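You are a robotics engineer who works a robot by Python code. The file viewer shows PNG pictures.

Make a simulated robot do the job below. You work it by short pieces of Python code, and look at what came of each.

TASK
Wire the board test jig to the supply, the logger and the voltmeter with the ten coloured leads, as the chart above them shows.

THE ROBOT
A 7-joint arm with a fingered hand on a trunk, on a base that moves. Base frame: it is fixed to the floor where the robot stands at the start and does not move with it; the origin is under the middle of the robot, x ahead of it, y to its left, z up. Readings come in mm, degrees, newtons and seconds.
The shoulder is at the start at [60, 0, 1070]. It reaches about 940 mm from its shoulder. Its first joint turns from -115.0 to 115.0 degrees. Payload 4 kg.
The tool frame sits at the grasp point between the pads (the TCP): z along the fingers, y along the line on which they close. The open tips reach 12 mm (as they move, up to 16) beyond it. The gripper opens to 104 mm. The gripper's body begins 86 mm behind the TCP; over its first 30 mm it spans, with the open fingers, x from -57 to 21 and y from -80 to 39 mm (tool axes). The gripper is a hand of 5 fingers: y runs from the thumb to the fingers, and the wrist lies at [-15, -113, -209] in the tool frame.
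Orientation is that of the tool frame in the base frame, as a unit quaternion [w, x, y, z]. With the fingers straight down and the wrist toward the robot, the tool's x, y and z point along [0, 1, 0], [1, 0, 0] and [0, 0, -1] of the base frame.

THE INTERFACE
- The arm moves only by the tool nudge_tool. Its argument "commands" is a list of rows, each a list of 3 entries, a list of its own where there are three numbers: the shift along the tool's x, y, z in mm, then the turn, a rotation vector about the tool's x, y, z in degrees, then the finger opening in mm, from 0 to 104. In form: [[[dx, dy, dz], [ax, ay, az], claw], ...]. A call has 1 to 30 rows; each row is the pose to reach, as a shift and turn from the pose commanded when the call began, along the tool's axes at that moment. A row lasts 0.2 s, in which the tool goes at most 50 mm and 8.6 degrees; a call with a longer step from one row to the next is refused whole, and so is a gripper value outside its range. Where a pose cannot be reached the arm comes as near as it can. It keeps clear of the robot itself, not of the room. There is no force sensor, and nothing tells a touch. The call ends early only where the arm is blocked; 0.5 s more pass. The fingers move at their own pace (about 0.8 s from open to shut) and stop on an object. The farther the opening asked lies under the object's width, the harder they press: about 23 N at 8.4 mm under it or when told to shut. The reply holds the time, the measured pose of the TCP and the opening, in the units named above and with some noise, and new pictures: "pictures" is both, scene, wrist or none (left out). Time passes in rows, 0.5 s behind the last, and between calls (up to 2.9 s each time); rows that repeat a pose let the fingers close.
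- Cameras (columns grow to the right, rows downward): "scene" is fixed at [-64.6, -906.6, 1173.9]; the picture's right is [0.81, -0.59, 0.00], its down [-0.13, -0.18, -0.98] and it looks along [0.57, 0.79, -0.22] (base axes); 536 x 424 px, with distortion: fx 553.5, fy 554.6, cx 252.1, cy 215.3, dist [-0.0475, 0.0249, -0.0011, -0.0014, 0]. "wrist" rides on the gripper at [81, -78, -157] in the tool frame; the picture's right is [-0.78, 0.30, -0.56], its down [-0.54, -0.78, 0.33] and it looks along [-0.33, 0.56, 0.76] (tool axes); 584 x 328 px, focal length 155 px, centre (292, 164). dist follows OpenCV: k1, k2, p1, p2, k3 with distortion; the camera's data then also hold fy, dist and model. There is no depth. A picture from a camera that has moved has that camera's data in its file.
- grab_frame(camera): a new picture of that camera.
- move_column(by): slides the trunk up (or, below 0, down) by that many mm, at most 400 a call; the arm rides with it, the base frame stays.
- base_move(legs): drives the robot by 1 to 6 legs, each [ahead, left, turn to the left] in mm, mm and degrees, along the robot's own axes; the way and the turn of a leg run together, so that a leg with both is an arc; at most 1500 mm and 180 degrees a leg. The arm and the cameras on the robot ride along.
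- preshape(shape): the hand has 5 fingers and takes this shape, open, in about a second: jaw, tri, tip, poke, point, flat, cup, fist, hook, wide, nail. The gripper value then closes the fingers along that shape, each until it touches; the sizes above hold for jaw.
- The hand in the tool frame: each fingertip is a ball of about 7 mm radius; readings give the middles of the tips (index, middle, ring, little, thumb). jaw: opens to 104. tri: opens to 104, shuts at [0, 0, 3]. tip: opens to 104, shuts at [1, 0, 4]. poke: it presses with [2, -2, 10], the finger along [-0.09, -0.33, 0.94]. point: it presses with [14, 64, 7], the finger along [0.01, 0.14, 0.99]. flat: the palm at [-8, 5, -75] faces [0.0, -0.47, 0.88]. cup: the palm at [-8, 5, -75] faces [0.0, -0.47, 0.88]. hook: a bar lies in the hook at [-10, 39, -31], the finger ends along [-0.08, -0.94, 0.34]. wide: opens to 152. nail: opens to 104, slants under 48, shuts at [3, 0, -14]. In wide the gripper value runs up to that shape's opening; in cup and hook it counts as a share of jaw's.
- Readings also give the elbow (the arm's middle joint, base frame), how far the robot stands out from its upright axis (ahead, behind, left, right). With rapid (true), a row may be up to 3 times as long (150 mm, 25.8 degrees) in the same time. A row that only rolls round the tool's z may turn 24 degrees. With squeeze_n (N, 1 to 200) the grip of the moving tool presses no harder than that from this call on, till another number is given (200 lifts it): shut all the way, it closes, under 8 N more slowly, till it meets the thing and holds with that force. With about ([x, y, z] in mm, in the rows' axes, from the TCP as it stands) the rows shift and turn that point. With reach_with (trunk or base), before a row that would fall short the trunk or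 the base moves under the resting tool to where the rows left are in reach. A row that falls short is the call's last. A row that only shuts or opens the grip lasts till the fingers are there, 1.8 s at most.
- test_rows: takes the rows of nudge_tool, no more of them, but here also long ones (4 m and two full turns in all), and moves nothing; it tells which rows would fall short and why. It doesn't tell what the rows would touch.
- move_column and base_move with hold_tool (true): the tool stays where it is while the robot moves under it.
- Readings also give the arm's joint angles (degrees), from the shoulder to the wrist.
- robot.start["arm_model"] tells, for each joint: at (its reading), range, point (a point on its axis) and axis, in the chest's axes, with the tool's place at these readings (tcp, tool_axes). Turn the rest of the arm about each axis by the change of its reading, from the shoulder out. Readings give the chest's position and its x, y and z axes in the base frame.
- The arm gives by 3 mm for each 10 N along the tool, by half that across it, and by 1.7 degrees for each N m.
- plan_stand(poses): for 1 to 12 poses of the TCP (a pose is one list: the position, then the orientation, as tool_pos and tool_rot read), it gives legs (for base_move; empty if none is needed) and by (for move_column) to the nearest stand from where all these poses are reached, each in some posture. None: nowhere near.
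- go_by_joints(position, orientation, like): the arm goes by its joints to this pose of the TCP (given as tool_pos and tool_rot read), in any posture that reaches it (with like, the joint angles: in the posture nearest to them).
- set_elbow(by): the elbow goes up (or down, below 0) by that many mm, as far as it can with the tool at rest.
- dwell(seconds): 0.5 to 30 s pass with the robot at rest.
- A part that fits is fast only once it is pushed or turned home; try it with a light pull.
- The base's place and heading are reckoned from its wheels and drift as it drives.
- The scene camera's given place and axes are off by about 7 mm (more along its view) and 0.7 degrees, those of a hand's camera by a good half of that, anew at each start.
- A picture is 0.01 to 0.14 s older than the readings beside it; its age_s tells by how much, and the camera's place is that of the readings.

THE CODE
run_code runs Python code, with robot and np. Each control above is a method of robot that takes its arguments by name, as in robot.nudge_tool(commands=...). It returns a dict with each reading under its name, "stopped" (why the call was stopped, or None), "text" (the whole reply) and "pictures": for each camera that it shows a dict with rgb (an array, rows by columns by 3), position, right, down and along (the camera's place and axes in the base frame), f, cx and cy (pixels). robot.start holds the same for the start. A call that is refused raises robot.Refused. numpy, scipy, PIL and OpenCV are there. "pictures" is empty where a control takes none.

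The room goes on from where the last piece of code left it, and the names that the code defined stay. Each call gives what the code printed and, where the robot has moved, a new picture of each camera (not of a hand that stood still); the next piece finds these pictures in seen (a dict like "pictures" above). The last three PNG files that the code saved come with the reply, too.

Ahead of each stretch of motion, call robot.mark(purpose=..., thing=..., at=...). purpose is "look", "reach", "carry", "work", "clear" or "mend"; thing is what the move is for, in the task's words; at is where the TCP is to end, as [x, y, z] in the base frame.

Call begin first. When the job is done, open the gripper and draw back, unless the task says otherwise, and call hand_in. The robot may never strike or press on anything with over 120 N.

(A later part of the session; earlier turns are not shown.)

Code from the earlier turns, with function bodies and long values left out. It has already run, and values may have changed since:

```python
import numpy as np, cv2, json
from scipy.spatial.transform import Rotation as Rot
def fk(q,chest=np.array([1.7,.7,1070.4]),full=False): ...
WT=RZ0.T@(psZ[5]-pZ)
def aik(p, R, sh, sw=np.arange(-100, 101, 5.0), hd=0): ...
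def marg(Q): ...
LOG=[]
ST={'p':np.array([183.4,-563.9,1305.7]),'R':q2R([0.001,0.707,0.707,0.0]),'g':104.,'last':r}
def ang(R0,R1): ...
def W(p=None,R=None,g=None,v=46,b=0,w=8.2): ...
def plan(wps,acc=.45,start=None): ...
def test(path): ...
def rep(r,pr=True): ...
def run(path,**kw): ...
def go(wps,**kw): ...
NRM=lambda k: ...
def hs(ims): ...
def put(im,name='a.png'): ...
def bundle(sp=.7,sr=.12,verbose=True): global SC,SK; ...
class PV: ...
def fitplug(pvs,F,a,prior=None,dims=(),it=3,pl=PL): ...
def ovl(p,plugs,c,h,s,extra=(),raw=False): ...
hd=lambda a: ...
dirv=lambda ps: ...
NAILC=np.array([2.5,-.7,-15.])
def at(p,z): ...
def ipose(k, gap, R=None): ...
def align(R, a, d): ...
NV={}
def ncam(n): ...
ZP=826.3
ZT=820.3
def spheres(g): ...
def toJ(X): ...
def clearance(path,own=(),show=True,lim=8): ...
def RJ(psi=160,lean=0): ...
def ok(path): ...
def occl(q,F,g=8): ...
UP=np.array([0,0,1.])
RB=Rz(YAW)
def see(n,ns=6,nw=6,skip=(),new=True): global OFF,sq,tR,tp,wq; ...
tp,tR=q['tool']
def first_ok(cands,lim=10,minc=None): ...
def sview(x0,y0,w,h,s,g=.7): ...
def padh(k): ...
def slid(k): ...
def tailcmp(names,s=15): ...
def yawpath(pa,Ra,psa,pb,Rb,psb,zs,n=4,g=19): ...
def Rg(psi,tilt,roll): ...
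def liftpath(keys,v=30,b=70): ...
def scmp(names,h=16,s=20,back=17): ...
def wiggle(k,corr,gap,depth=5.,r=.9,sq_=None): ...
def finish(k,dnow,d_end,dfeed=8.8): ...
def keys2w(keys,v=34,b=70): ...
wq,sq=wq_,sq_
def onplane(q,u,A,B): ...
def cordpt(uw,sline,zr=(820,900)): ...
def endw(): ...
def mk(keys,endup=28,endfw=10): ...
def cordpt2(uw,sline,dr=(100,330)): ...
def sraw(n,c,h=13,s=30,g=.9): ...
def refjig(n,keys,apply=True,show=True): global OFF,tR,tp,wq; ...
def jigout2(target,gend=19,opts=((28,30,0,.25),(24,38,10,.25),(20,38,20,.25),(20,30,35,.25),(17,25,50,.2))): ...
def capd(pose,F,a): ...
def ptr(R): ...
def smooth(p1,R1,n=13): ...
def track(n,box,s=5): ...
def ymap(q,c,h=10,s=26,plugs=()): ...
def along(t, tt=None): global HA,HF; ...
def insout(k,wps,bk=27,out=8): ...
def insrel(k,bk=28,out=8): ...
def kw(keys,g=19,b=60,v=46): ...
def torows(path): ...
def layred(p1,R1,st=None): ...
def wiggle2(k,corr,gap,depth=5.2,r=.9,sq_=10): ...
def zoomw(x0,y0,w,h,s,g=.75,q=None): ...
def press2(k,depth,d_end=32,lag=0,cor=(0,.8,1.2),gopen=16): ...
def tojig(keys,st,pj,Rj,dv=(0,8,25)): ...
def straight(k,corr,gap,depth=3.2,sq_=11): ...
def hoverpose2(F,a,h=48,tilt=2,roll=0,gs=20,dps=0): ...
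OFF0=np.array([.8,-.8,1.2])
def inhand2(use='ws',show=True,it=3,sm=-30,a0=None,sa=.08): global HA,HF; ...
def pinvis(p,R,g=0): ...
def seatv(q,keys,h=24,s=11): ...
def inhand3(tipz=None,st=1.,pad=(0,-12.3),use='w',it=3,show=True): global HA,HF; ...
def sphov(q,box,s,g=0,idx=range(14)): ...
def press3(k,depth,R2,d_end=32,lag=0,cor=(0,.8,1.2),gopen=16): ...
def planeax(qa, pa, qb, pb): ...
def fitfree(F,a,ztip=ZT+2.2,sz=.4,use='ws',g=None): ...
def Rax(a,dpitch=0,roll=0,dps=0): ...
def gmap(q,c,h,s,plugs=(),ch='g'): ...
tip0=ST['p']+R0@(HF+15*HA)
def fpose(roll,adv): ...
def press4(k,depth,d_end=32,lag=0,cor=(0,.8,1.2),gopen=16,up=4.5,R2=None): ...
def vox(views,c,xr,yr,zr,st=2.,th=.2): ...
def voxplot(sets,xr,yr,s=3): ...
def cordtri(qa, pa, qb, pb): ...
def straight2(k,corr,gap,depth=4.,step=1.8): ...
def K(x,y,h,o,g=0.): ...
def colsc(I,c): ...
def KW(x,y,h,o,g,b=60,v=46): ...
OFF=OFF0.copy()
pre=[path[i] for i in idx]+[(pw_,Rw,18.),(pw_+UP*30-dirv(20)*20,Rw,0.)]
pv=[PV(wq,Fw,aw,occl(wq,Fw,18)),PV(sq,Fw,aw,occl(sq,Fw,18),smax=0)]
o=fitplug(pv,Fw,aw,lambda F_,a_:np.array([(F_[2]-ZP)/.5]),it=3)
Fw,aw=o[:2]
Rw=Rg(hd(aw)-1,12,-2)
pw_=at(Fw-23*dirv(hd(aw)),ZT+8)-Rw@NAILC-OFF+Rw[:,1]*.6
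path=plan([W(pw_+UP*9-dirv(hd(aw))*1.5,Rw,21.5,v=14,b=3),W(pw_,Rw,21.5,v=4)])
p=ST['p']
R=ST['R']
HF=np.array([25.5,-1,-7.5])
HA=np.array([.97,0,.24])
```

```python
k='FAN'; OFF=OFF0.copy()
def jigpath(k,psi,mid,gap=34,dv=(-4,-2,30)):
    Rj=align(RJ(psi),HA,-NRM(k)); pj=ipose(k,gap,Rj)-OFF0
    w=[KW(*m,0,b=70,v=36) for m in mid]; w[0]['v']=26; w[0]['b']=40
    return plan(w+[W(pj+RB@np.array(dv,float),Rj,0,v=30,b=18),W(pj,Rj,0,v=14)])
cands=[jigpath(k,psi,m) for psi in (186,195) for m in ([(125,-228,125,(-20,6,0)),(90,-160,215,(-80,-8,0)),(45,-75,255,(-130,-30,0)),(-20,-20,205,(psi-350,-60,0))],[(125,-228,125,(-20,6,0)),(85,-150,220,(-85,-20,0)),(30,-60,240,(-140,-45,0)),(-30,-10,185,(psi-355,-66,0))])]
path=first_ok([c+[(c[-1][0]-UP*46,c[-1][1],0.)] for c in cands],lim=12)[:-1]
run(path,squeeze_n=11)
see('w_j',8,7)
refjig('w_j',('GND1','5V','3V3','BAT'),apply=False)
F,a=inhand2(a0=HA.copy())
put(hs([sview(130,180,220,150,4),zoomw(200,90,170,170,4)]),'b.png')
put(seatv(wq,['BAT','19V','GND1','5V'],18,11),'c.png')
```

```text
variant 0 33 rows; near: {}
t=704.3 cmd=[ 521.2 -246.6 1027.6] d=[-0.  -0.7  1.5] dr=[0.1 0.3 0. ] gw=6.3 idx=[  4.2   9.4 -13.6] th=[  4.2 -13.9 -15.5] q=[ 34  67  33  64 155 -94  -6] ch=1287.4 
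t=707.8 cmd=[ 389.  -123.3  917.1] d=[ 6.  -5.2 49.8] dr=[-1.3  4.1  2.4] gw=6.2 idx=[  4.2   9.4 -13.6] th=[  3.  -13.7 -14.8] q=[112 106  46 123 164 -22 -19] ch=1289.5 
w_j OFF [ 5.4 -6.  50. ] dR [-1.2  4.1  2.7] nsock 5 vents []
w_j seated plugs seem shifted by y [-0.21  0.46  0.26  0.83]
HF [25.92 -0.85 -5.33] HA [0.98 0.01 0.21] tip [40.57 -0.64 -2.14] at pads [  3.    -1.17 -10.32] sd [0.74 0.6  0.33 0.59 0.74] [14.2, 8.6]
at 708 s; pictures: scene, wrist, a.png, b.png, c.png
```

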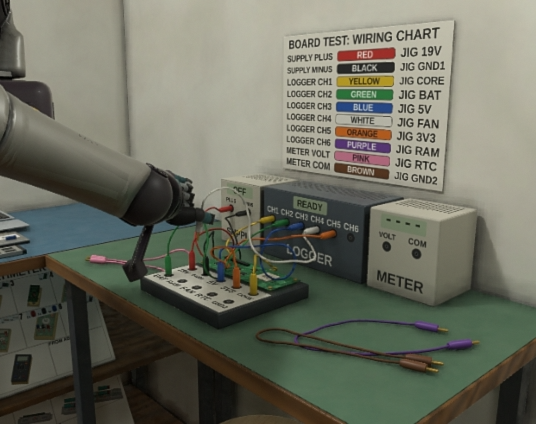

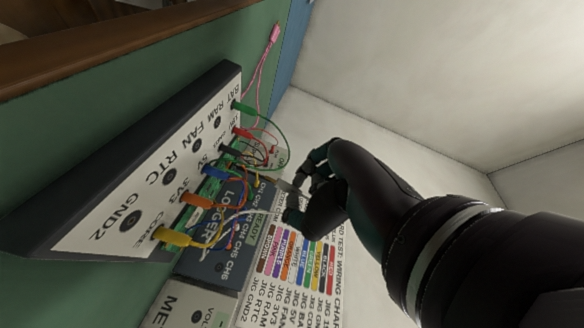

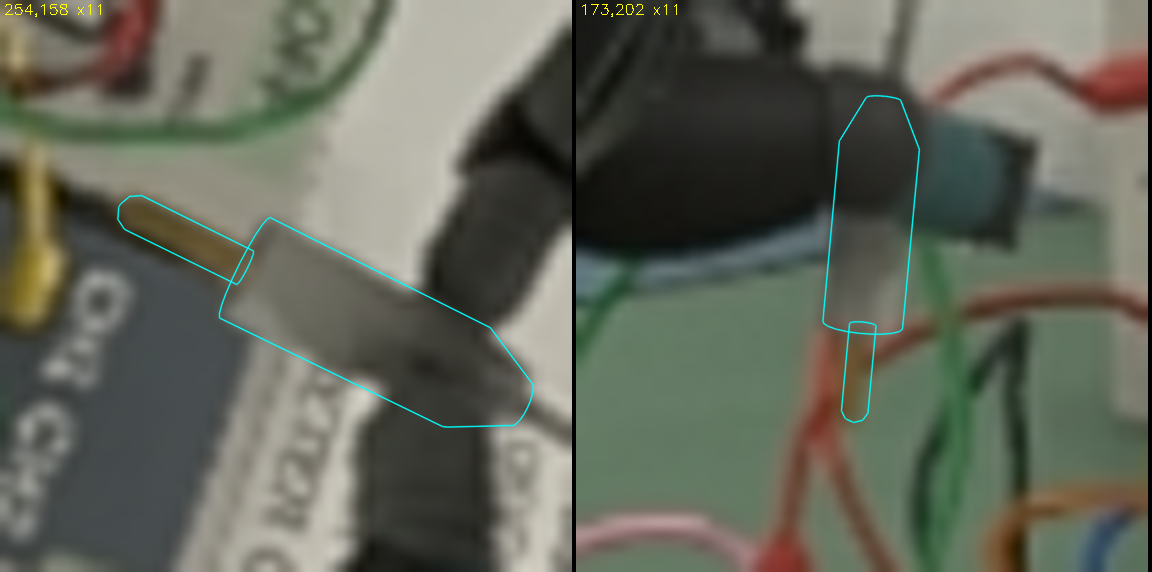

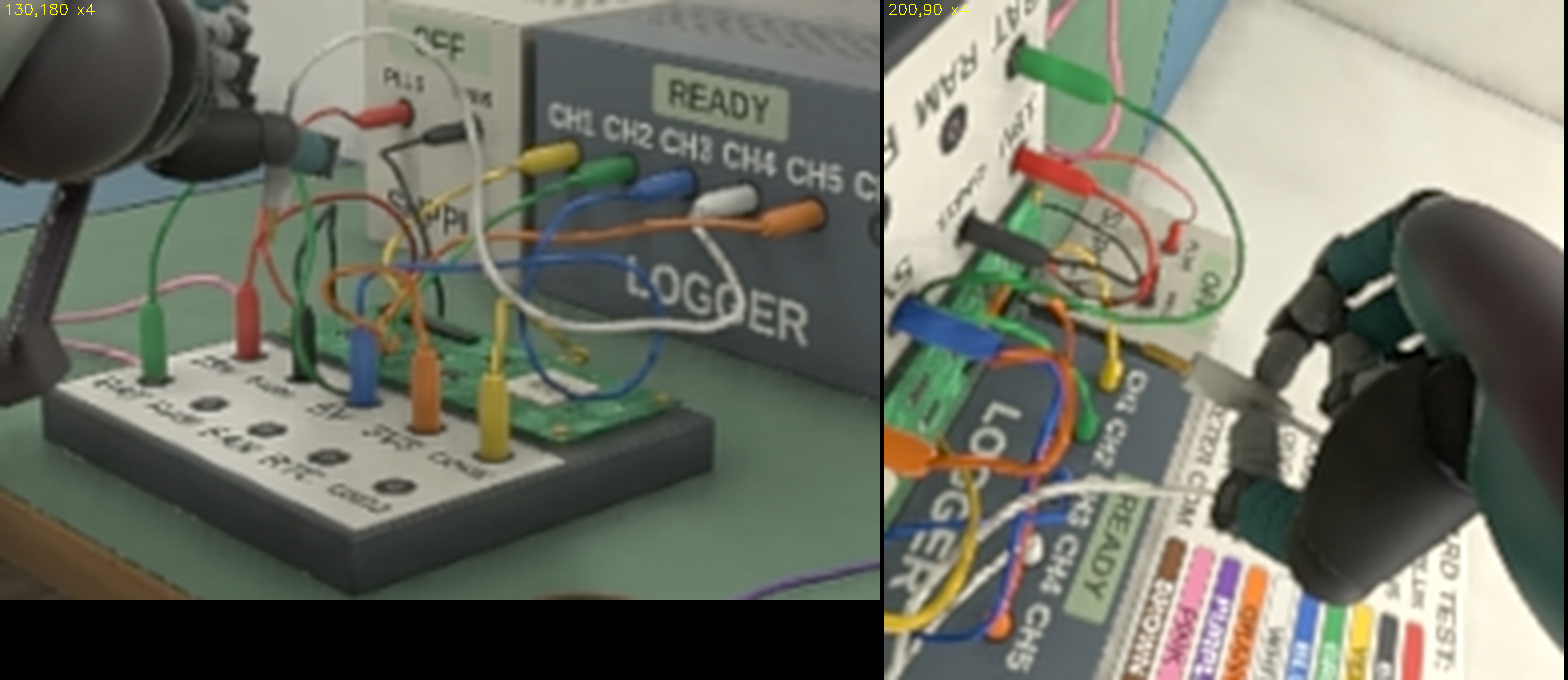

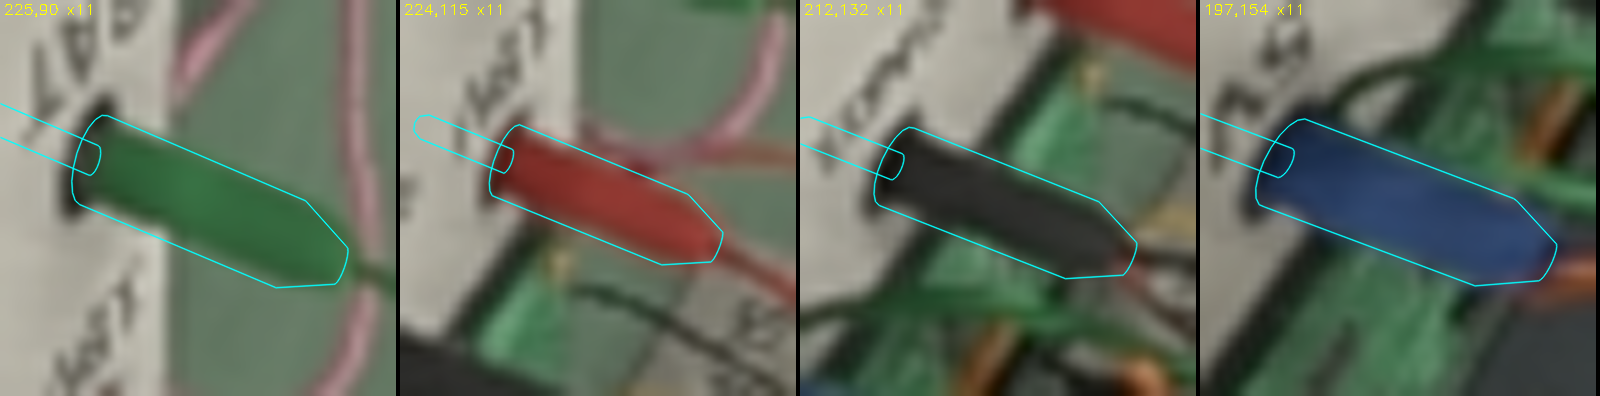

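```python
print(ST['last']['text'][:900])
L=LOG[-1]; sh=L['chest']+[59.8,.3,.1]
for nm,(p,R) in (('now',(L['p'],L['R'])),('hover',(path[-1][0],path[-1][1]))):
    Q,E,sw=aik(p,R,sh,np.arange(-170,171,10.))
    print(nm,(p+R@WT).round())
    for j in range(len(Q)):
        if marg(Q[j])>-8 and Q[j,0]>0: print(sw[j],Q[j].round().astype(int),E[j].round(),round(marg(Q[j])))
for i in range(-8,0): print((path[i][0]-L['p']).round(),round(ang(path[i][1],L['R']),1))
```

```text
clock: 707.8
tool_pos: [395.0, -128.5, 966.9]
tool_rot: [0.581, -0.048, 0.81, 0.052]
grip_width: 6.2
shape: nail
fingertips: [[4.2, 9.4, -13.6], [-8.7, -3.2, -58.4], [-25.4, -4.4, -63.8], [-36.6, -4.8, -70.0], [3.0, -13.7, -14.8]]
joint angles: [112.4, 106.5, 45.5, 122.7, 163.7, -22.2, -19.1]
elbow: [-65.7, -409.2, 1189.3]
out of reach, approached as far as the arm can: row 13 (row 13: joint 1, 5 at its end (1 is at the shoulder); short by 5.0 mm and 1.0 degrees)
joints allow a turn about the tool's z of: [0.0, -80.0]
trunk travel left (down, up): [-869.0, 121.0]
robot x, y, heading: [-0.3, -97.8, -0.5]
stands out: [393.0, 276.0, 276.0, 392.0]
chest position: [2.1, -100.7, 1289.5]
chest axes: [[1.0, -0.0027, 0.0], [0.0027, 1.0, 0.0006], [0.0, -0.0006, 1.0]]
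now [ 219. -270. 1045.]
-50.0 [  5  88 -32 122 117 118  95] [ 410. -130. 1302.] -3
-40.0 [ 13  84 -26 122 111 110  91] [ 401. -176. 1328.] 5
-30.0 [ 21  80 -20 122 105 102  88] [ 385. -222. 1349.] 13
-20.0 [ 29  78 -14 122 100  93  86] [ 360. -267. 1365.] 22
-10.0 [ 38  76  -7 122  95  85  85] [ 329. -310. 1374.] 30
0.0 [ 47  75   0 122  91  76  84] [ 292. -349. 1378.] 30
10.0 [ 56  76   7 122  86  67  85] [ 251. -382. 1374.] 30
20.0 [ 65  78  14 122  80  58  86] [ 206. -410. 1365.] 30
30.0 [ 74  80  20 122  74  50  88] [ 160. -431. 1349.] 30
40.0 [ 82  84  26 122  66  42  92] [ 112. -445. 1328.] 30
50.0 [ 89  88  32 122  56  34  99] [  66. -450. 1302.] 23
60.0 [ 97  93  37 122  41  27 111] [  22. -448. 1272.] 15
70.0 [103  98  41 122  20  23 128] [ -19. -437. 1239.] 9
80.0 [110 104  44 122  -6  22 152] [ -54. -419. 1204.] 2
90.0 [116 110  47 122 -31  24 173] [ -84. -394. 1167.] -4
-50.0 [   5   88  -32  122  -63 -118  -85] [ 410. -130. 1302.] -3
-40.0 [  13   84  -26  122  -69 -110  -89] [ 401. -176. 1328.] 5
-30.0 [  21   80  -20  122  -75 -102  -92] [ 385. -222. 1349.] 13
-20.0 [ 29  78 -14 122 -80 -93 -94] [ 360. -267. 1365.] 22
-10.0 [ 38  76  -7 122 -85 -85 -95] [ 329. -310. 1374.] 30
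0.0 [ 47  75   0 122 -89 -76 -96] [ 292. -349. 1378.] 30
10.0 [ 56  76   7 122 -94 -67 -95] [ 251. -382. 1374.] 30
20.0 [  65   78   14  122 -100  -58  -94] [ 206. -410. 1365.] 30
30.0 [  74   80   20  122 -106  -50  -92] [ 160. -431. 1349.] 30
40.0 [  82   84   26  122 -114  -42  -88] [ 112. -445. 1328.] 30
50.0 [  89   88   32  122 -124  -34  -81] [  66. -450. 1302.] 23
60.0 [  97   93   37  122 -139  -27  -69] [  22. -448. 1272.] 15
70.0 [ 103   98   41  122 -160  -23  -52] [ -19. -437. 1239.] 4
90.0 [116 110  47 122 149 -24  -7] [ -84. -394. 1167.] -4
hover [ 202. -259.  978.]
-50.0 [  8  98 -26 115 122 120  89] [ 405. -147. 1241.] -5
-40.0 [ 15  95 -21 115 115 113  85] [ 398. -193. 1261.] 2
-30.0 [ 23  92 -16 115 108 105  81] [ 383. -240. 1278.] 10
-20.0 [ 32  90 -11 115 103  97  79] [ 360. -284. 1290.] 18
-10.0 [ 40  89  -6 115  97  88  78] [ 330. -325. 1297.] 27
0.0 [ 48  88   0 115  92  80  77] [ 294. -362. 1300.] 35
10.0 [ 57  89   6 115  86  72  77] [ 253. -393. 1297.] 37
20.0 [ 65  90  11 115  81  63  78] [ 209. -418. 1290.] 37
30.0 [ 73  92  16 115  74  55  80] [ 162. -436. 1278.] 37
40.0 [ 81  95  21 115  66  47  84] [ 114. -445. 1261.] 31
50.0 [ 89  98  26 115  57  40  90] [  67. -447. 1241.] 23
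60.0 [ 97 102  30 115  44  33  99] [  22. -440. 1217.] 15
70.0 [104 106  33 115  27  28 112] [ -20. -426. 1191.] 8
80.0 [111 111  36 115   6  26 130] [ -57. -404. 1163.] 1
90.0 [119 116  39 115 -17  27 149] [ -89. -375. 1134.] -7
-50.0 [   8   98  -26  115  -58 -120  -91] [ 405. -147. 1241.] -5
-40.0 [  15   95  -21  115  -65 -113  -95] [ 398. -193. 1261.] 2
-30.0 [  23   92  -16  115  -72 -105  -99] [ 383. -240. 1278.] 10
-20.0 [  32   90  -11  115  -77  -97 -101] [ 360. -284. 1290.] 18
-10.0 [  40   89   -6  115  -83  -88 -102] [ 330. -325. 1297.] 27
0.0 [  48   88    0  115  -88  -80 -103] [ 294. -362. 1300.] 35
10.0 [  57   89    6  115  -94  -72 -103] [ 253. -393. 1297.] 37
20.0 [  65   90   11  115  -99  -63 -102] [ 209. -418. 1290.] 37
30.0 [  73   92   16  115 -106  -55 -100] [ 162. -436. 1278.] 37
40.0 [  81   95   21  115 -114  -47  -96] [ 114. -445. 1261.] 31
50.0 [  89   98   26  115 -123  -40  -90] [  67. -447. 1241.] 23
60.0 [  97  102   30  115 -136  -33  -81] [  22. -440. 1217.] 15
70.0 [ 104  106   33  115 -153  -28  -68] [ -20. -426. 1191.] 8
90.0 [119 116  39 115 163 -27 -31] [ -89. -375. 1134.] -7
[ 49. -24.  65.] 28.5
[ 37. -17.  54.] 20.6
[ 24. -10.  39.] 12.7
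[10. -4. 18.] 5.0
[-3.  1. -7.] 1.5
[ -8.   3. -27.] 4.7
[ -7.   4. -41.] 5.0
[ -6.   5. -50.] 5.0
at 708 s; pictures: none, as the robot has not moved
```

```python
q0=L['q']; Rj=align(RJ(186),HA,-NRM(k))
def simj(q0,q1,chest,n=9):
    out=[]
    for t in np.linspace(0,1,n):
        p,R=fk(q0+(q1-q0)*t,chest); S_=spheres(0); C=toJ(p+S_[:,:3]@R.T); low=np.argmin(C[:,2]-S_[:,3])
        out.append((p-OFF,R,0.)); print('  tip',toJ(p+R@(HF+15*HA)).round(),'ang',round(ang(R,Rj)),'cam',C[-2].round())
    clearance(out,lim=25)
OFF=OFF0.copy()
for gap,swv in ((70,25),(70,50),(50,40)):
    pj=ipose(k,gap,Rj); Q,E,sw=aik(pj,Rj,sh,np.array([float(swv)])); print(gap,swv,Q[0].round()); simj(q0,Q[0],L['chest'])
```

```text
70 25 [ 71.  85.  15. 121.  79.  58.  75.]
  tip [-49.  -2.  85.] ang 7 cam [-212.  -92.   93.]
  tip [-68. -11.  36.] ang 16 cam [-230.  -93.   80.]
  tip [-81. -29.   4.] ang 24 cam [-241.  -97.   72.]
  tip [-85. -49. -12.] ang 28 cam [-247. -101.   65.]
  tip [-80. -63. -13.] ang 29 cam [-246. -105.   60.]
  tip [-68. -67.  -3.] ang 26 cam [-241. -106.   56.]
  tip [-55. -57.  16.] ang 21 cam [-232. -103.   55.]
  tip [-48. -34.  41.] ang 12 cam [-223.  -95.   57.]
  tip [-52.  -0.  71.] ang 0 cam [-219.  -83.   64.]
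9 rows; near: {'jig': (4.0, 4, (9, 47, -36))}
70 50 [ 91.  93.  28. 121.  59.  38.  86.]
  tip [-49.  -2.  85.] ang 7 cam [-212.  -92.   93.]
  tip [-64. -16.  46.] ang 14 cam [-227.  -98.   84.]
  tip [-72. -35.  21.] ang 20 cam [-236. -105.   78.]
  tip [-72. -54.   9.] ang 24 cam [-239. -109.   73.]
  tip [-66. -67.   8.] ang 25 cam [-237. -112.   68.]
  tip [-56. -69.  17.] ang 22 cam [-232. -111.   65.]
  tip [-47. -59.  32.] ang 18 cam [-225. -106.   62.]
  tip [-44. -35.  51.] ang 10 cam [-219.  -97.   62.]
  tip [-52.  -0.  71.] ang 0 cam [-219.  -83.   64.]
9 rows; near: {}
50 40 [ 82.  92.  22. 118.  67.  46.  80.]
  tip [-49.  -2.  85.] ang 7 cam [-212.  -92.   93.]
  tip [-65. -15.  40.] ang 15 cam [-227.  -97.   80.]
  tip [-74. -34.   9.] ang 22 cam [-237. -102.   71.]
  tip [-76. -53.  -7.] ang 26 cam [-241. -106.   63.]
  tip [-70. -66. -10.] ang 26 cam [-239. -109.   56.]
  tip [-59. -69.  -3.] ang 24 cam [-234. -109.   49.]
  tip [-49. -58.  11.] ang 19 cam [-227. -105.   45.]
  tip [-44. -35.  30.] ang 11 cam [-220.  -96.   43.]
  tip [-52.  -0.  51.] ang 0 cam [-219.  -83.   44.]
9 rows; near: {'jig': (8.8, 4, (9, 47, -36))}
at 708 s; pictures: none, as the robot has not moved
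```

```python
import re
def tips_at(row):
    t=robot.test_rows(commands=[row])['text']; return np.array(eval(re.search(r'\(base frame\): (\[\[.*?\]\])',t).group(1))),t
f0,t=tips_at([[0,0,0],[0,0,0],0]); print(t)
ft=L['ft']
for nm,(p,R) in (('reached',(L['p'],L['R'])),('row13',path[-4][:2])): print(nm,((p+ft@R.T)-f0).mean(0).round(1))
# axes of the commanded pose from long test shifts
ax=[]
for i in range(3):
    d=[0,0,0]; d[i]=1500; a_=tips_at([d,[0,0,0],0])[0].mean(0); d[i]=-1500; b_=tips_at([d,[0,0,0],0])[0].mean(0); ax.append((a_-b_)/3000)
Rc=np.array(ax).T; u_,_,v_=np.linalg.svd(Rc); Rc=u_@v_; print(ang(Rc,L['R']),ang(Rc,path[-4][1]))
pc=(f0-ft@Rc.T).mean(0); print(pc,L['p'],path[-4][0])
```

```text
every row is in reach
fingertips at the last pose, as now bent (base frame): [[381.0, -121.0, 967.0], [346.0, -139.0, 993.0], [346.0, -142.0, 1010.0], [344.0, -142.0, 1023.0], [384.0, -144.0, 968.0]]
reached [-2.  -0.2  0.7]
row13 [-5.5  0.5 -6.9]
0.11608142085536916 1.492460669822521
[ 397.05 -128.26  966.24] [ 395.  -128.5  966.9] [ 392.24 -127.98  960.24]
at 708 s; pictures: scene, wrist
```

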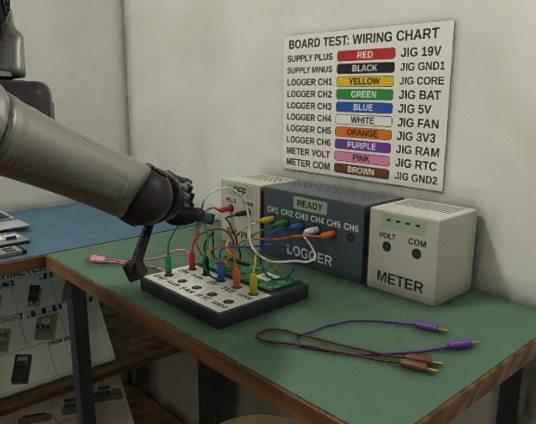

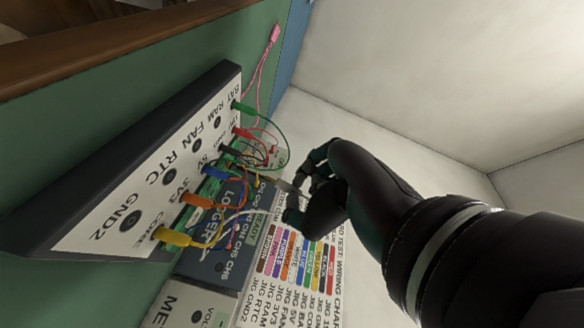

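```python
def resync():
    f0,_=tips_at([[0,0,0],[0,0,0],0]); ft=LOG[-1]['ft']; ax=[]; cs=[]
    for i in range(3):
        d=[0,0,0]; d[i]=1500.3; a_=tips_at([d,[0,0,0],0])[0]; d[i]=-1500.3; b_=tips_at([d,[0,0,0],0])[0]; ax.append((a_-b_).mean(0)/3000.6); cs.append((a_+b_)/2)
    u_,_,v_=np.linalg.svd(np.array(ax).T); ST['R']=u_@v_; ST['p']=(np.mean(cs+[f0],0)-ft@ST['R'].T).mean(0); print('resync',ST['p'].round(2))
resync()
def run(path,**kw):
    k=0
    while k<len(path):
        m=len(path)-k; m=m if m<=30 else int(np.ceil(m/np.ceil(m/30)))
        part=path[k:k+m]; r=robot.nudge_tool(commands=torows(part),**kw); k+=m
        ST['p'],ST['R'],ST['g']=part[-1][0].copy(),part[-1][1].copy(),part[-1][2]
        rep(r)
        if r['stopped'] is not None or 'out of reach' in r['text']: print(r['text']); resync(); raise RuntimeError('stopped or short')
    return r
TIP=HF+15*HA; tip0=ST['p']+ST['R']@TIP; print(toJ(tip0),ptr(ST['R']))
Rj=align(RJ(186),HA,-NRM(k)); pj=ipose(k,34,Rj)-OFF0
def esc(ps1,l1,ps2,l2,up=0):
    Ra=RJ(ps1,l1); Rb=RJ(ps2,l2)
    return plan([W(tip0+UP*up-Ra@TIP,Ra,0,v=25,b=6,w=6),W(tip0+UP*(up*.5-8)-Rb@TIP,Rb,0,v=25,b=10,w=6),W(pj,Rj,0,v=16,w=6)])
for ps1 in (180,174,168,162):
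    line=''
    for l1 in (20,26,32,38):
        for ps2,dl in ((192,4),):
            c=esc(ps1,l1,ps2,l1+dl); t=test(c+[(pj-UP*46,Rj,0.)])
            line+=f' | {l1}: '+('OK' if t.startswith('every') else re.search(r'\((row \d+: [^(;]*)',t).group(1))
    print(ps1,line)
```

```text
Traceback (most recent call last):
  File "code337", line 6, in <module>
    resync()
    ~~~~~~^^
  File "code337", line 4, in resync
    d=[0,0,0]; d[i]=1500.3; a_=tips_at([d,[0,0,0],0])[0]; d[i]=-1500.3; b_=tips_at([d,[0,0,0],0])[0]; ax.append((a_-b_).mean(0)/3000.6); cs.append((a_+b_)/2)
                               ~~~~~~~^^^^^^^^^^^^^^^
  File "code336", line 3, in tips_at
    t=robot.test_rows(commands=[row])['text']; return np.array(eval(re.search(r'\(base frame\): (\[\[.*?\]\])',t).group(1))),t
      ~~~~~~~~~~~~~~~^^^^^^^^^^^^^^^^
Refused: 1500.3 is not a number from -1500 to 1500
at 708 s; pictures: scene, wrist
```

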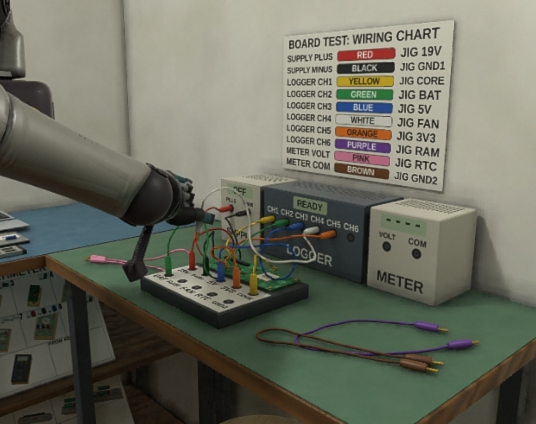

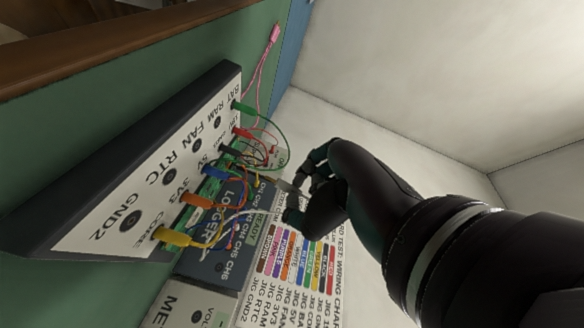

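```python
def resync():
    f0,_=tips_at([[0,0,0],[0,0,0],0]); ft=LOG[-1]['ft']; ax=[]; cs=[]
    for i in range(3):
        d=[0,0,0]; d[i]=1490; a_=tips_at([d,[0,0,0],0])[0]; d[i]=-1490; b_=tips_at([d,[0,0,0],0])[0]; ax.append((a_-b_).mean(0)/2980); cs.append((a_+b_)/2)
    u_,_,v_=np.linalg.svd(np.array(ax).T); ST['R']=u_@v_; ST['p']=(np.mean(cs+[f0],0)-ft@ST['R'].T).mean(0); print('resync',ST['p'].round(2))
resync()
def run(path,**kw):
    k=0
    while k<len(path):
        m=len(path)-k; m=m if m<=30 else int(np.ceil(m/np.ceil(m/30)))
        part=path[k:k+m]; r=robot.nudge_tool(commands=torows(part),**kw); k+=m
        ST['p'],ST['R'],ST['g']=part[-1][0].copy(),part[-1][1].copy(),part[-1][2]
        rep(r)
        if r['stopped'] is not None or 'out of reach' in r['text']: print(r['text']); resync(); raise RuntimeError('stopped or short')
    return r
TIP=HF+15*HA; tip0=ST['p']+ST['R']@TIP; print(toJ(tip0),ptr(ST['R']))
Rj=align(RJ(186),HA,-NRM(k)); pj=ipose(k,34,Rj)-OFF0
def esc(ps1,l1,ps2,l2,up=0):
    Ra=RJ(ps1,l1); Rb=RJ(ps2,l2)
    return plan([W(tip0+UP*up-Ra@TIP,Ra,0,v=25,b=6,w=6),W(tip0+UP*(up*.5-8)-Rb@TIP,Rb,0,v=25,b=10,w=6),W(pj,Rj,0,v=16,w=6)])
def why(t): return 'OK' if t.startswith('every') else re.search(r'\((row \d+: [^(;]*)',t).group(1)
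for ps1 in (180,174,168,162):
    line=''
    for l1 in (20,26,32,38):
        c=esc(ps1,l1,192,l1+4); line+=f' | {l1}: '+why(test(c+[(pj-UP*46,Rj,0.)]))
    print(ps1,line)
```

```text
resync [ 397.05 -128.38  966.17]
[-46.82  -3.69  82.33] (-177, -71, 5)
180  | 20: row 6: joint 1, 5 at its end  | 26: row 7: joint 1, 5 at its end  | 32: row 9: joint 1, 5 at its end  | 38: row 11: joint 1, 5 at its end 
174  | 20: row 2: joint 1, 5 at its end  | 26: row 9: joint 1, 5 at its end  | 32: row 10: joint 1, 5 at its end  | 38: row 12: joint 1, 5 at its end 
168  | 20: row 2: joint 1, 5 at its end  | 26: row 3: joint 1, 5 at its end  | 32: row 12: joint 1, 5 at its end  | 38: row 13: joint 1, 5 at its end 
162  | 20: row 2: joint 1, 5 at its end  | 26: row 2: joint 1, 5 at its end  | 32: row 5: the arm would meet the robot's body | 38: OK
at 708 s; pictures: scene, wrist
```

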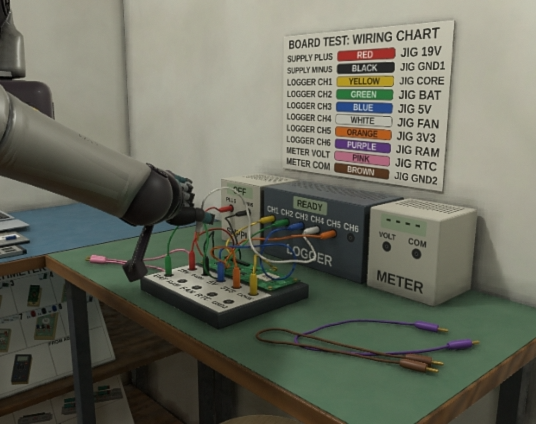

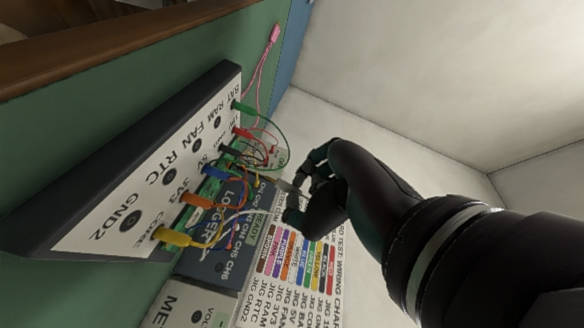

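```python
from scipy.optimize import least_squares as lsq
ch=L['chest']; pf,Rf=fk(q0,ch); dP=ST['p']-pf; dRm=ST['R']@Rf.T
def craft(q1e,q6e,shift,n=5,q5e=160):
    out=[]; q=q0.copy()
    for t in (np.arange(1,n+1)/n):
        q[0]=q0[0]+(q1e-q0[0])*t; q[5]=q0[5]+(q6e-q0[5])*t; q[4]=q0[4]+(q5e-q0[4])*t; q[6]=q0[6]-(q[4]-q0[4]); tgt=tip0+RB@np.array(shift,float)*t
        def res(x):
            qq=q.copy(); qq[1:4]=x; p,R=fk(qq,ch); return p+dP+dRm@R@TIP-tgt
        q[1:4]=lsq(res,q[1:4]).x; p,R=fk(q,ch); out.append((p+dP,dRm@R,0.))
    return out,q.copy()
def finishp(c,ps2=190):
    st=dict(p=c[-1][0],R=c[-1][1],g=0.); l=90+np.degrees(np.arcsin(c[-1][1][2,0])); Rb=RJ(ps2,l)
    return plan([W(SK[k]+UP*80-Rb@TIP,Rb,0,v=25,b=12,w=7),W(pj,Rj,0,v=16,w=7)],start=st)
for q1e in (110,102):
  for q6e in (10,18,26):
    for shift in ((0,0,0),(25,-35,10)):
        c,qe=craft(q1e,q6e,shift); c2=finishp(c)
        print(q1e,q6e,shift,qe.round().astype(int),ptr(c[-1][1]),round(ang(c[-1][1],ST['R'])),(c[-1][0]+c[-1][1]@WT).round(),why(test(c+c2+[(pj-UP*46,Rj,0.)])),len(c2))
```

```text
110 10 (0, 0, 0) [110 107  41 134 160  10 -15] (-172, -65, -16) 19 [ 204. -204. 1075.] OK 7
110 10 (25, -35, 10) [110 107  46 131 160  10 -15] (-169, -68, -24) 22 [ 221. -221. 1078.] row 11: joint 1, 5 at its end  8
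110 18 (0, 0, 0) [110 109  40 136 160  18 -15] (-177, -64, -17) 23 [ 201. -187. 1079.] OK 8
110 18 (25, -35, 10) [110 110  45 133 160  18 -15] (-174, -67, -23) 27 [ 218. -203. 1080.] OK 8
110 26 (0, 0, 0) [110 112  39 137 160  26 -15] (178, -63, -17) 29 [ 199. -169. 1082.] row 3: the arm would meet the robot's body 8
110 26 (25, -35, 10) [110 113  44 135 160  26 -15] (179, -66, -22) 32 [ 217. -185. 1083.] row 4: the arm would meet the robot's body 9
102 10 (0, 0, 0) [102 100  43 134 160  10 -15] (-152, -63, -31) 18 [ 216. -209. 1086.] OK 7
102 10 (25, -35, 10) [102 100  47 131 160  10 -15] (-146, -64, -40) 21 [ 233. -226. 1090.] row 12: joint 1, 5 at its end  8
102 18 (0, 0, 0) [102 102  42 136 160  18 -15] (-157, -62, -31) 22 [ 210. -192. 1088.] OK 7
102 18 (25, -35, 10) [102 102  46 133 160  18 -15] (-151, -64, -40) 25 [ 228. -208. 1091.] row 12: joint 1, 5 at its end  8
102 26 (0, 0, 0) [102 105  41 137 160  26 -15] (-162, -62, -31) 26 [ 207. -175. 1089.] OK 8
102 26 (25, -35, 10) [102 105  45 135 160  26 -15] (-158, -64, -39) 29 [ 224. -191. 1091.] OK 9
at 708 s; pictures: scene, wrist
```

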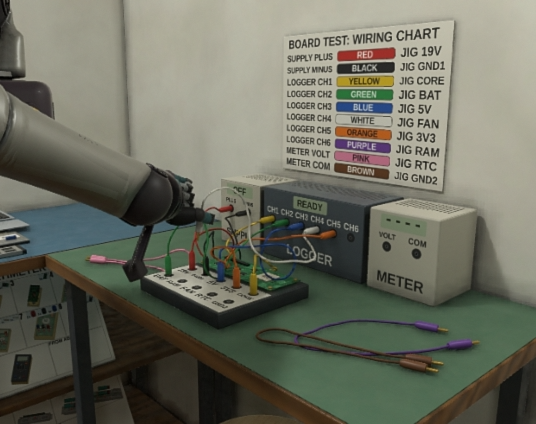

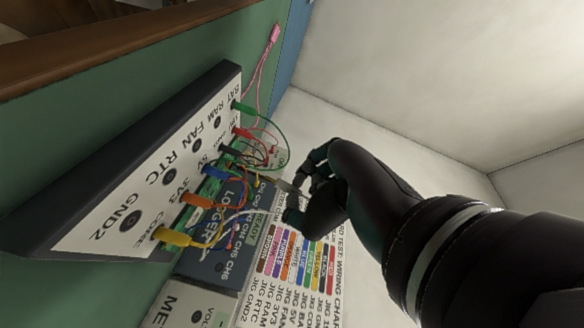

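```python
c,qe=craft(104,19,(0,-3,4)); c2=finishp(c); print(why(test(c+c2+[(pj-UP*46,Rj,0.)]))); clearance(c+c2,lim=15)
ok(c+c2)
robot.mark(purpose='mend',thing='white plug to FAN, wrist turned out of its joint limit',at=[float(v) for v in pj])
run(c)
assert LOG[-1]['q'][5]>5
ok(c2+[(pj-UP*46,Rj,0.)]); run(c2)
see('w_k',8,7)
refjig('w_k',('GND1','5V','19V','BAT'),apply=False)
F,a=inhand2(a0=HA.copy())
put(hs([sview(130,180,220,150,4),zoomw(200,90,170,170,4)]),'b.png')
put(hs([ymap(wq,F+8*a,10,20,[(F,a)]),ymap(sq,F+8*a,9,22,[(F,a)])]),'c.png')
```

```text
row 4: the arm would meet the robot's body
13 rows; near: {}
would fall short: row 4 (row 4: the arm would meet the robot's body; short by 1.0 mm and 4.0 degrees; another posture of the arm reaches the last pose; with reach_with the robot looks for a place from which the rows are in reach)
fingertips at the last pose, as now bent (base frame): [[371.0, -116.0, 917.0], [332.0, -132.0, 940.0], [330.0, -134.0, 957.0], [327.0, -134.0, 970.0], [373.0, -139.0, 919.0]]
Traceback (most recent call last):
  File "code340", line 2, in <module>
    ok(c+c2)
    ~~^^^^^^
  File "code53", line 4, in ok
    if not t.startswith('every row is in reach'): print(t); raise RuntimeError('reach')
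                                                            ^^^^^^^^^^^^^^^^^^^^^^^^^^^
RuntimeError: reach
at 708 s; pictures: scene, wrist
```

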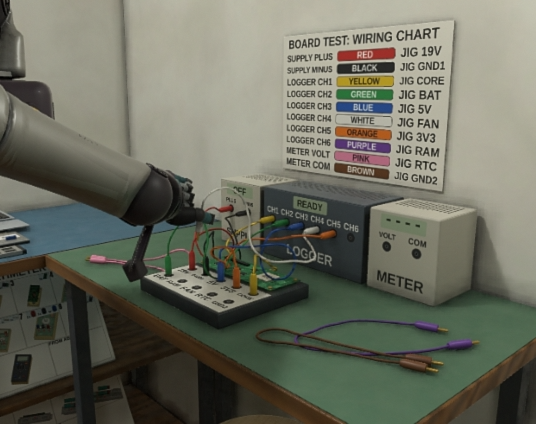

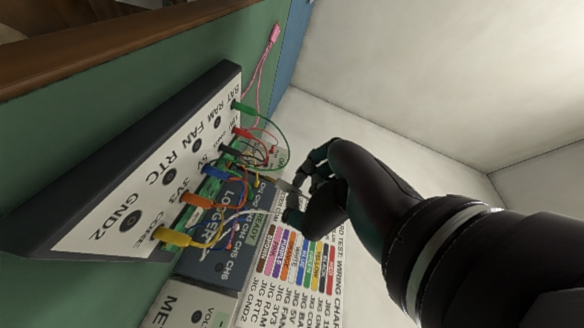

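```python
for q1e in (104,100,96):
  for q6e in (16,21,26):
    line=f'{q1e} {q6e}'
    for shift in ((0,0,0),(10,-5,0),(15,-15,0),(20,-20,0)):
        c,qe=craft(q1e,q6e,shift); c2=finishp(c); line+=' | '+why(test(c+c2+[(pj-UP*46,Rj,0.)]))[:22]
    print(line)
```

```text
104 16 | OK | OK | row 5: the arm would m | OK
104 21 | OK | row 4: the arm would m | OK | OK
104 26 | OK | OK | row 4: the arm would m | row 4: the arm would m
100 16 | OK | row 5: the arm would m | row 12: joint 1, 5 at  | row 12: joint 1, 5 at 
100 21 | row 4: the arm would m | OK | row 5: the arm would m | OK
100 26 | OK | row 4: the arm would m | row 4: the arm would m | OK
96 16 | OK | row 12: joint 1, 5 at  | row 12: joint 1, 5 at  | row 12: joint 1, 5 at 
96 21 | OK | row 5: the arm would m | row 12: joint 1, 5 at  | row 12: joint 1, 5 at 
96 26 | row 4: the arm would m | row 4: the arm would m | row 5: the arm would m | OK
at 708 s; pictures: scene, wrist
```

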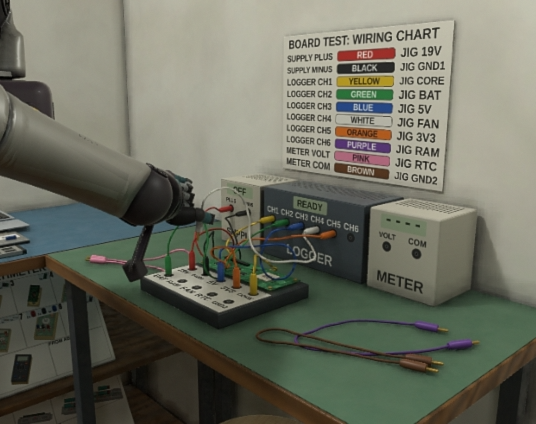

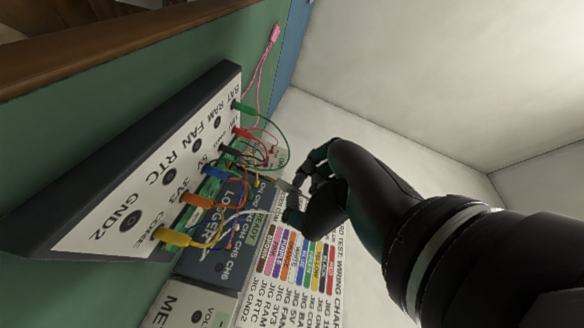

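```python
for q1e,q6e in ((104,18),(104,16),(104,21)):
    c,qe=craft(q1e,q6e,(0,0,0)); c2=finishp(c)
    if why(test(c+c2+[(pj-UP*46,Rj,0.)]))=='OK': break
clearance(c+c2,lim=15)
robot.mark(purpose='mend',thing='white plug to FAN, wrist turned out of its joint limit',at=[float(v) for v in pj])
run(c)
assert LOG[-1]['q'][5]>3
ok(c2+[(pj-UP*46,Rj,0.)]); run(c2)
see('w_k',8,7)
refjig('w_k',('GND1','5V','19V','BAT'),apply=False)
F,a=inhand2(a0=HA.copy())
put(hs([sview(130,180,220,150,4),zoomw(200,90,170,170,4)]),'b.png')
put(hs([ymap(wq,F+8*a,10,20,[(F,a)]),ymap(sq,F+8*a,9,22,[(F,a)])]),'c.png')
```

```text
12 rows; near: {}
t=711.8 cmd=[ 401.5 -123.5  963.5] d=[0.2 0.4 0.5] dr=[-0.  0. -0.] gw=6.7 idx=[  4.2   9.4 -13.6] th=[  3.  -13.7 -14.8] q=[ 70  81  25 135 121  46  47] ch=1290.2 
t=713.6 cmd=[ 386.4 -123.8  918.7] d=[-0.8 -0.5 -0.4] dr=[-0.1 -0.   0.3] gw=6.7 idx=[  4.2   9.4 -13.6] th=[  1.8 -12.7 -15. ] q=[ 78  93  18 116  70  51  77] ch=1290.2 
w_k OFF [-1.3 -0.  -1.1] dR [-0.   0.   0.5] nsock 0 vents []
w_k seated plugs seem shifted by y [1.05 1.22 0.95 1.95]
HF [25.67 -2.24 -5.65] HA [ 0.97 -0.03  0.23] tip [40.28 -2.7  -2.26] at pads [  3.    -1.53 -10.92] sd [0.61 0.47 0.39 0.56 0.71] [13.7, 11.2]
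at 714 s; pictures: scene, wrist, a.png, b.png, c.png
```

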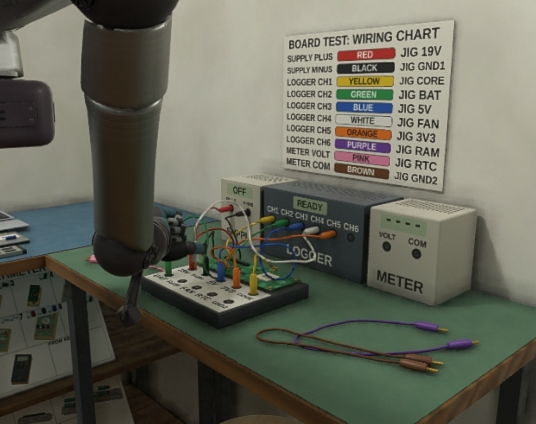

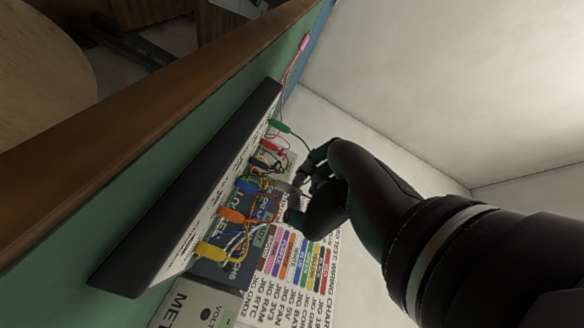

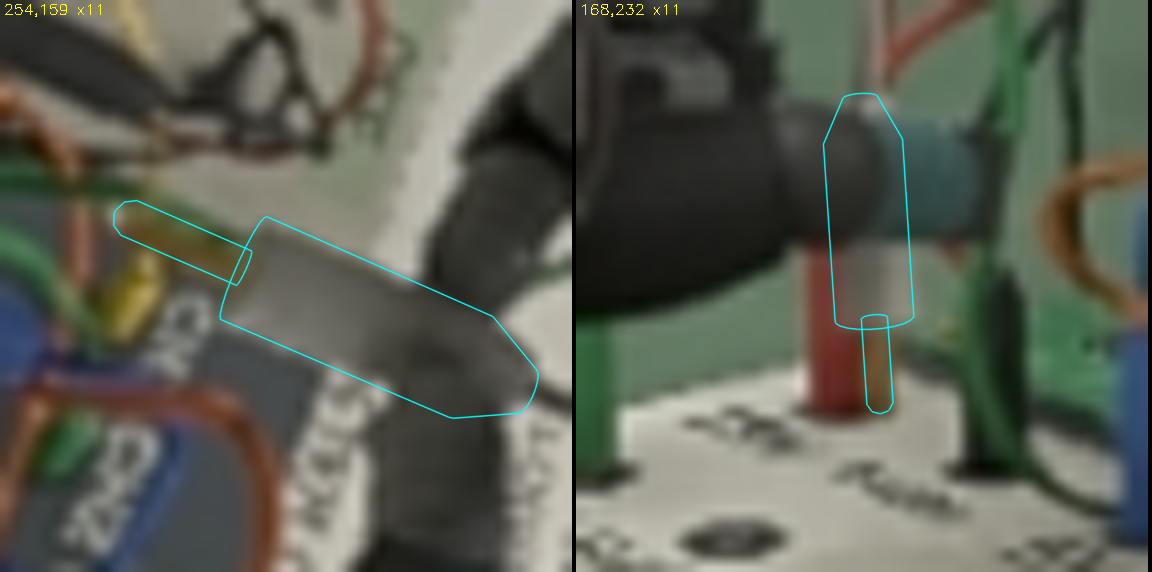

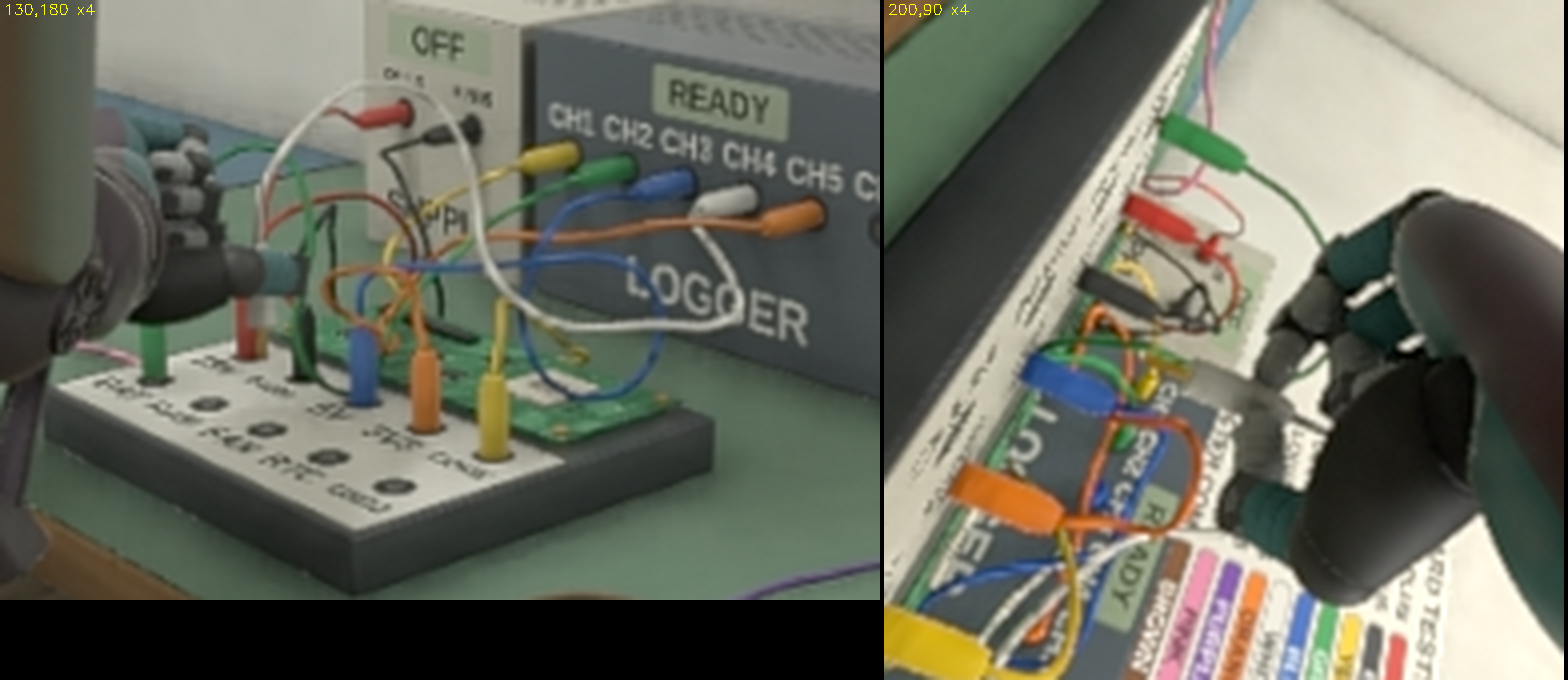

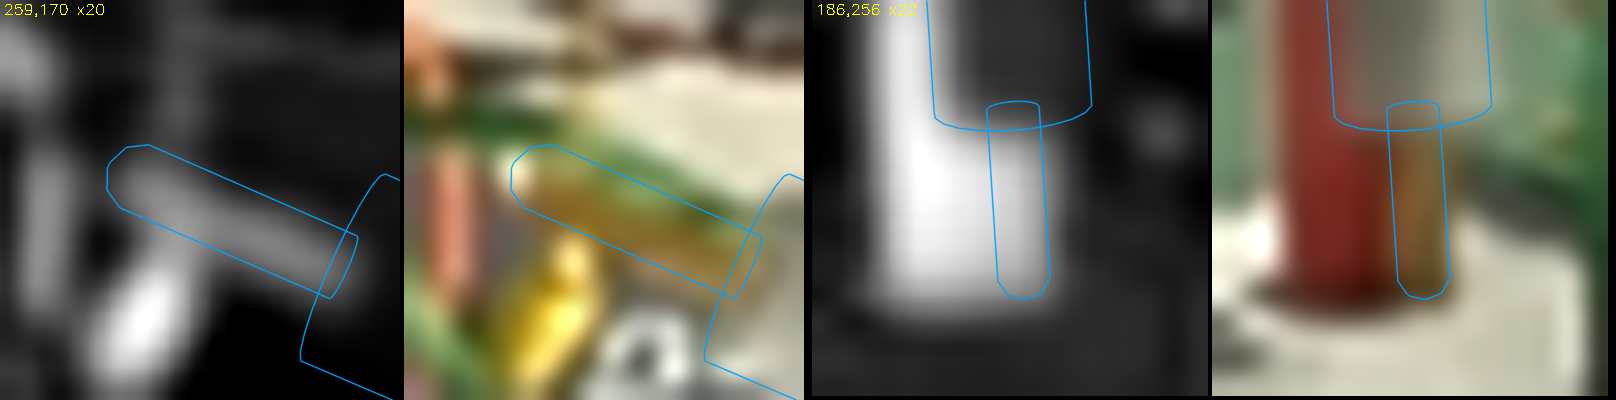

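```python
def refjig2(n,keys,apply=True,show=True,sp=1.,sy=.3,sm=.28):
    global wq,tp,tR,OFF
    for rnd in range(2):
        q=ncam(n); c=toJ(q['position']); t_=toJ(q['tool'][0]); rows=[]; ys=[]
        for kk in keys:
            A=toJ(SK[kk]); sh_=max(0,-c[2]*(A[0]+92)/(-92-c[0]))+2
            if sh_>24: continue
            r_=(A-c)[:2]; r_/=np.linalg.norm(r_); u=np.array([-r_[1],r_[0],0]); Y=RB@u
            F=SK[kk]+.5*NRM(kk); a=-NRM(kk); dy=0
            for it in range(2):
                pv=PV(q,F+Y*dy,a,(),smin=-33,smax=-sh_); ds=dy+np.arange(-2,2.01,.2); e=[]
                for d in ds:
                    o=pv.res(F+Y*d,a); e.append(np.sum(np.sqrt(1+o*o)-1))
                e=np.array(e); i=int(np.clip(e.argmin(),1,len(e)-2)); dy=ds[i]+.1*(e[i-1]-e[i+1])/(e[i-1]-2*e[i]+e[i+1])
            lever=(A-t_)[:2]; rows.append([u[0],u[1],np.radians(1)*(-lever[1]*u[0]+lever[0]*u[1])]); ys.append((kk,dy))
        A_=np.array(rows); b_=-np.array([y for _,y in ys])
        if rnd==1 or not apply: print(n,'left',[(kk,round(y,2)) for kk,y in ys]); break
        x=np.linalg.lstsq(np.vstack([A_/sm,np.diag([1/sp,1/sp,1/sy])]),np.r_[b_/sm,0,0,0],rcond=None)[0]
        print(n,'seen',[(kk,round(y,2)) for kk,y in ys],'-> dx,dy,yaw',x.round(2))
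        pv0=NV[n]['pv'].copy(); t0,R0=q['tool']
        def res(pv):
            NV[n]['pv']=pv; t1,R1=ncam(n)['tool']; return np.r_[t1-t0-RB@[x[0],x[1],0],50*(Rot.from_matrix(R1@R0.T).as_rotvec()-[0,0,np.radians(x[2])])]
        NV[n]['pv']=lsq(res,pv0,diff_step=None,x_scale=1.).x
    wq=ncam(n); tp,tR=wq['tool']; OFF=tp-ST['p']; print('OFF',OFF.round(2))
    if show: put(seatv(wq,keys,20,7),'c.png')
JK=('BAT','19V','GND1','5V','3V3','CORE')
refjig2('w_k',JK)
F,a=inhand2(a0=HA.copy())
print('tip-mouth',(RB.T@(F+15*a-SK[k])).round(2))
put(hs([ymap(wq,F+8*a,10,20,[(F,a)]),ymap(sq,F+8*a,9,22,[(F,a)])]),'b.png')
```

```text
w_k seen [('BAT', np.float64(1.39)), ('19V', np.float64(0.74)), ('GND1', np.float64(0.91)), ('5V', np.float64(1.15)), ('3V3', np.float64(1.14)), ('CORE', np.float64(1.13))] -> dx,dy,yaw [ 0.45 -1.1   0.09]
w_k left [('BAT', np.float64(0.37)), ('19V', np.float64(-0.13)), ('GND1', np.float64(-0.1)), ('5V', np.float64(0.13)), ('3V3', np.float64(0.12)), ('CORE', np.float64(0.14))]
OFF [-0.76 -1.05 -1.1 ]
HF [25.82 -2.82 -6.79] HA [ 0.98 -0.04  0.2 ] tip [40.51 -3.49 -3.85] at pads [  3.    -1.77 -11.36] sd [0.55 0.44 0.35 0.55 0.66] [13.5, 11.2]
tip-mouth [-3.19 -3.07 32.87]
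at 714 s; pictures: c.png, a.png, b.png
```

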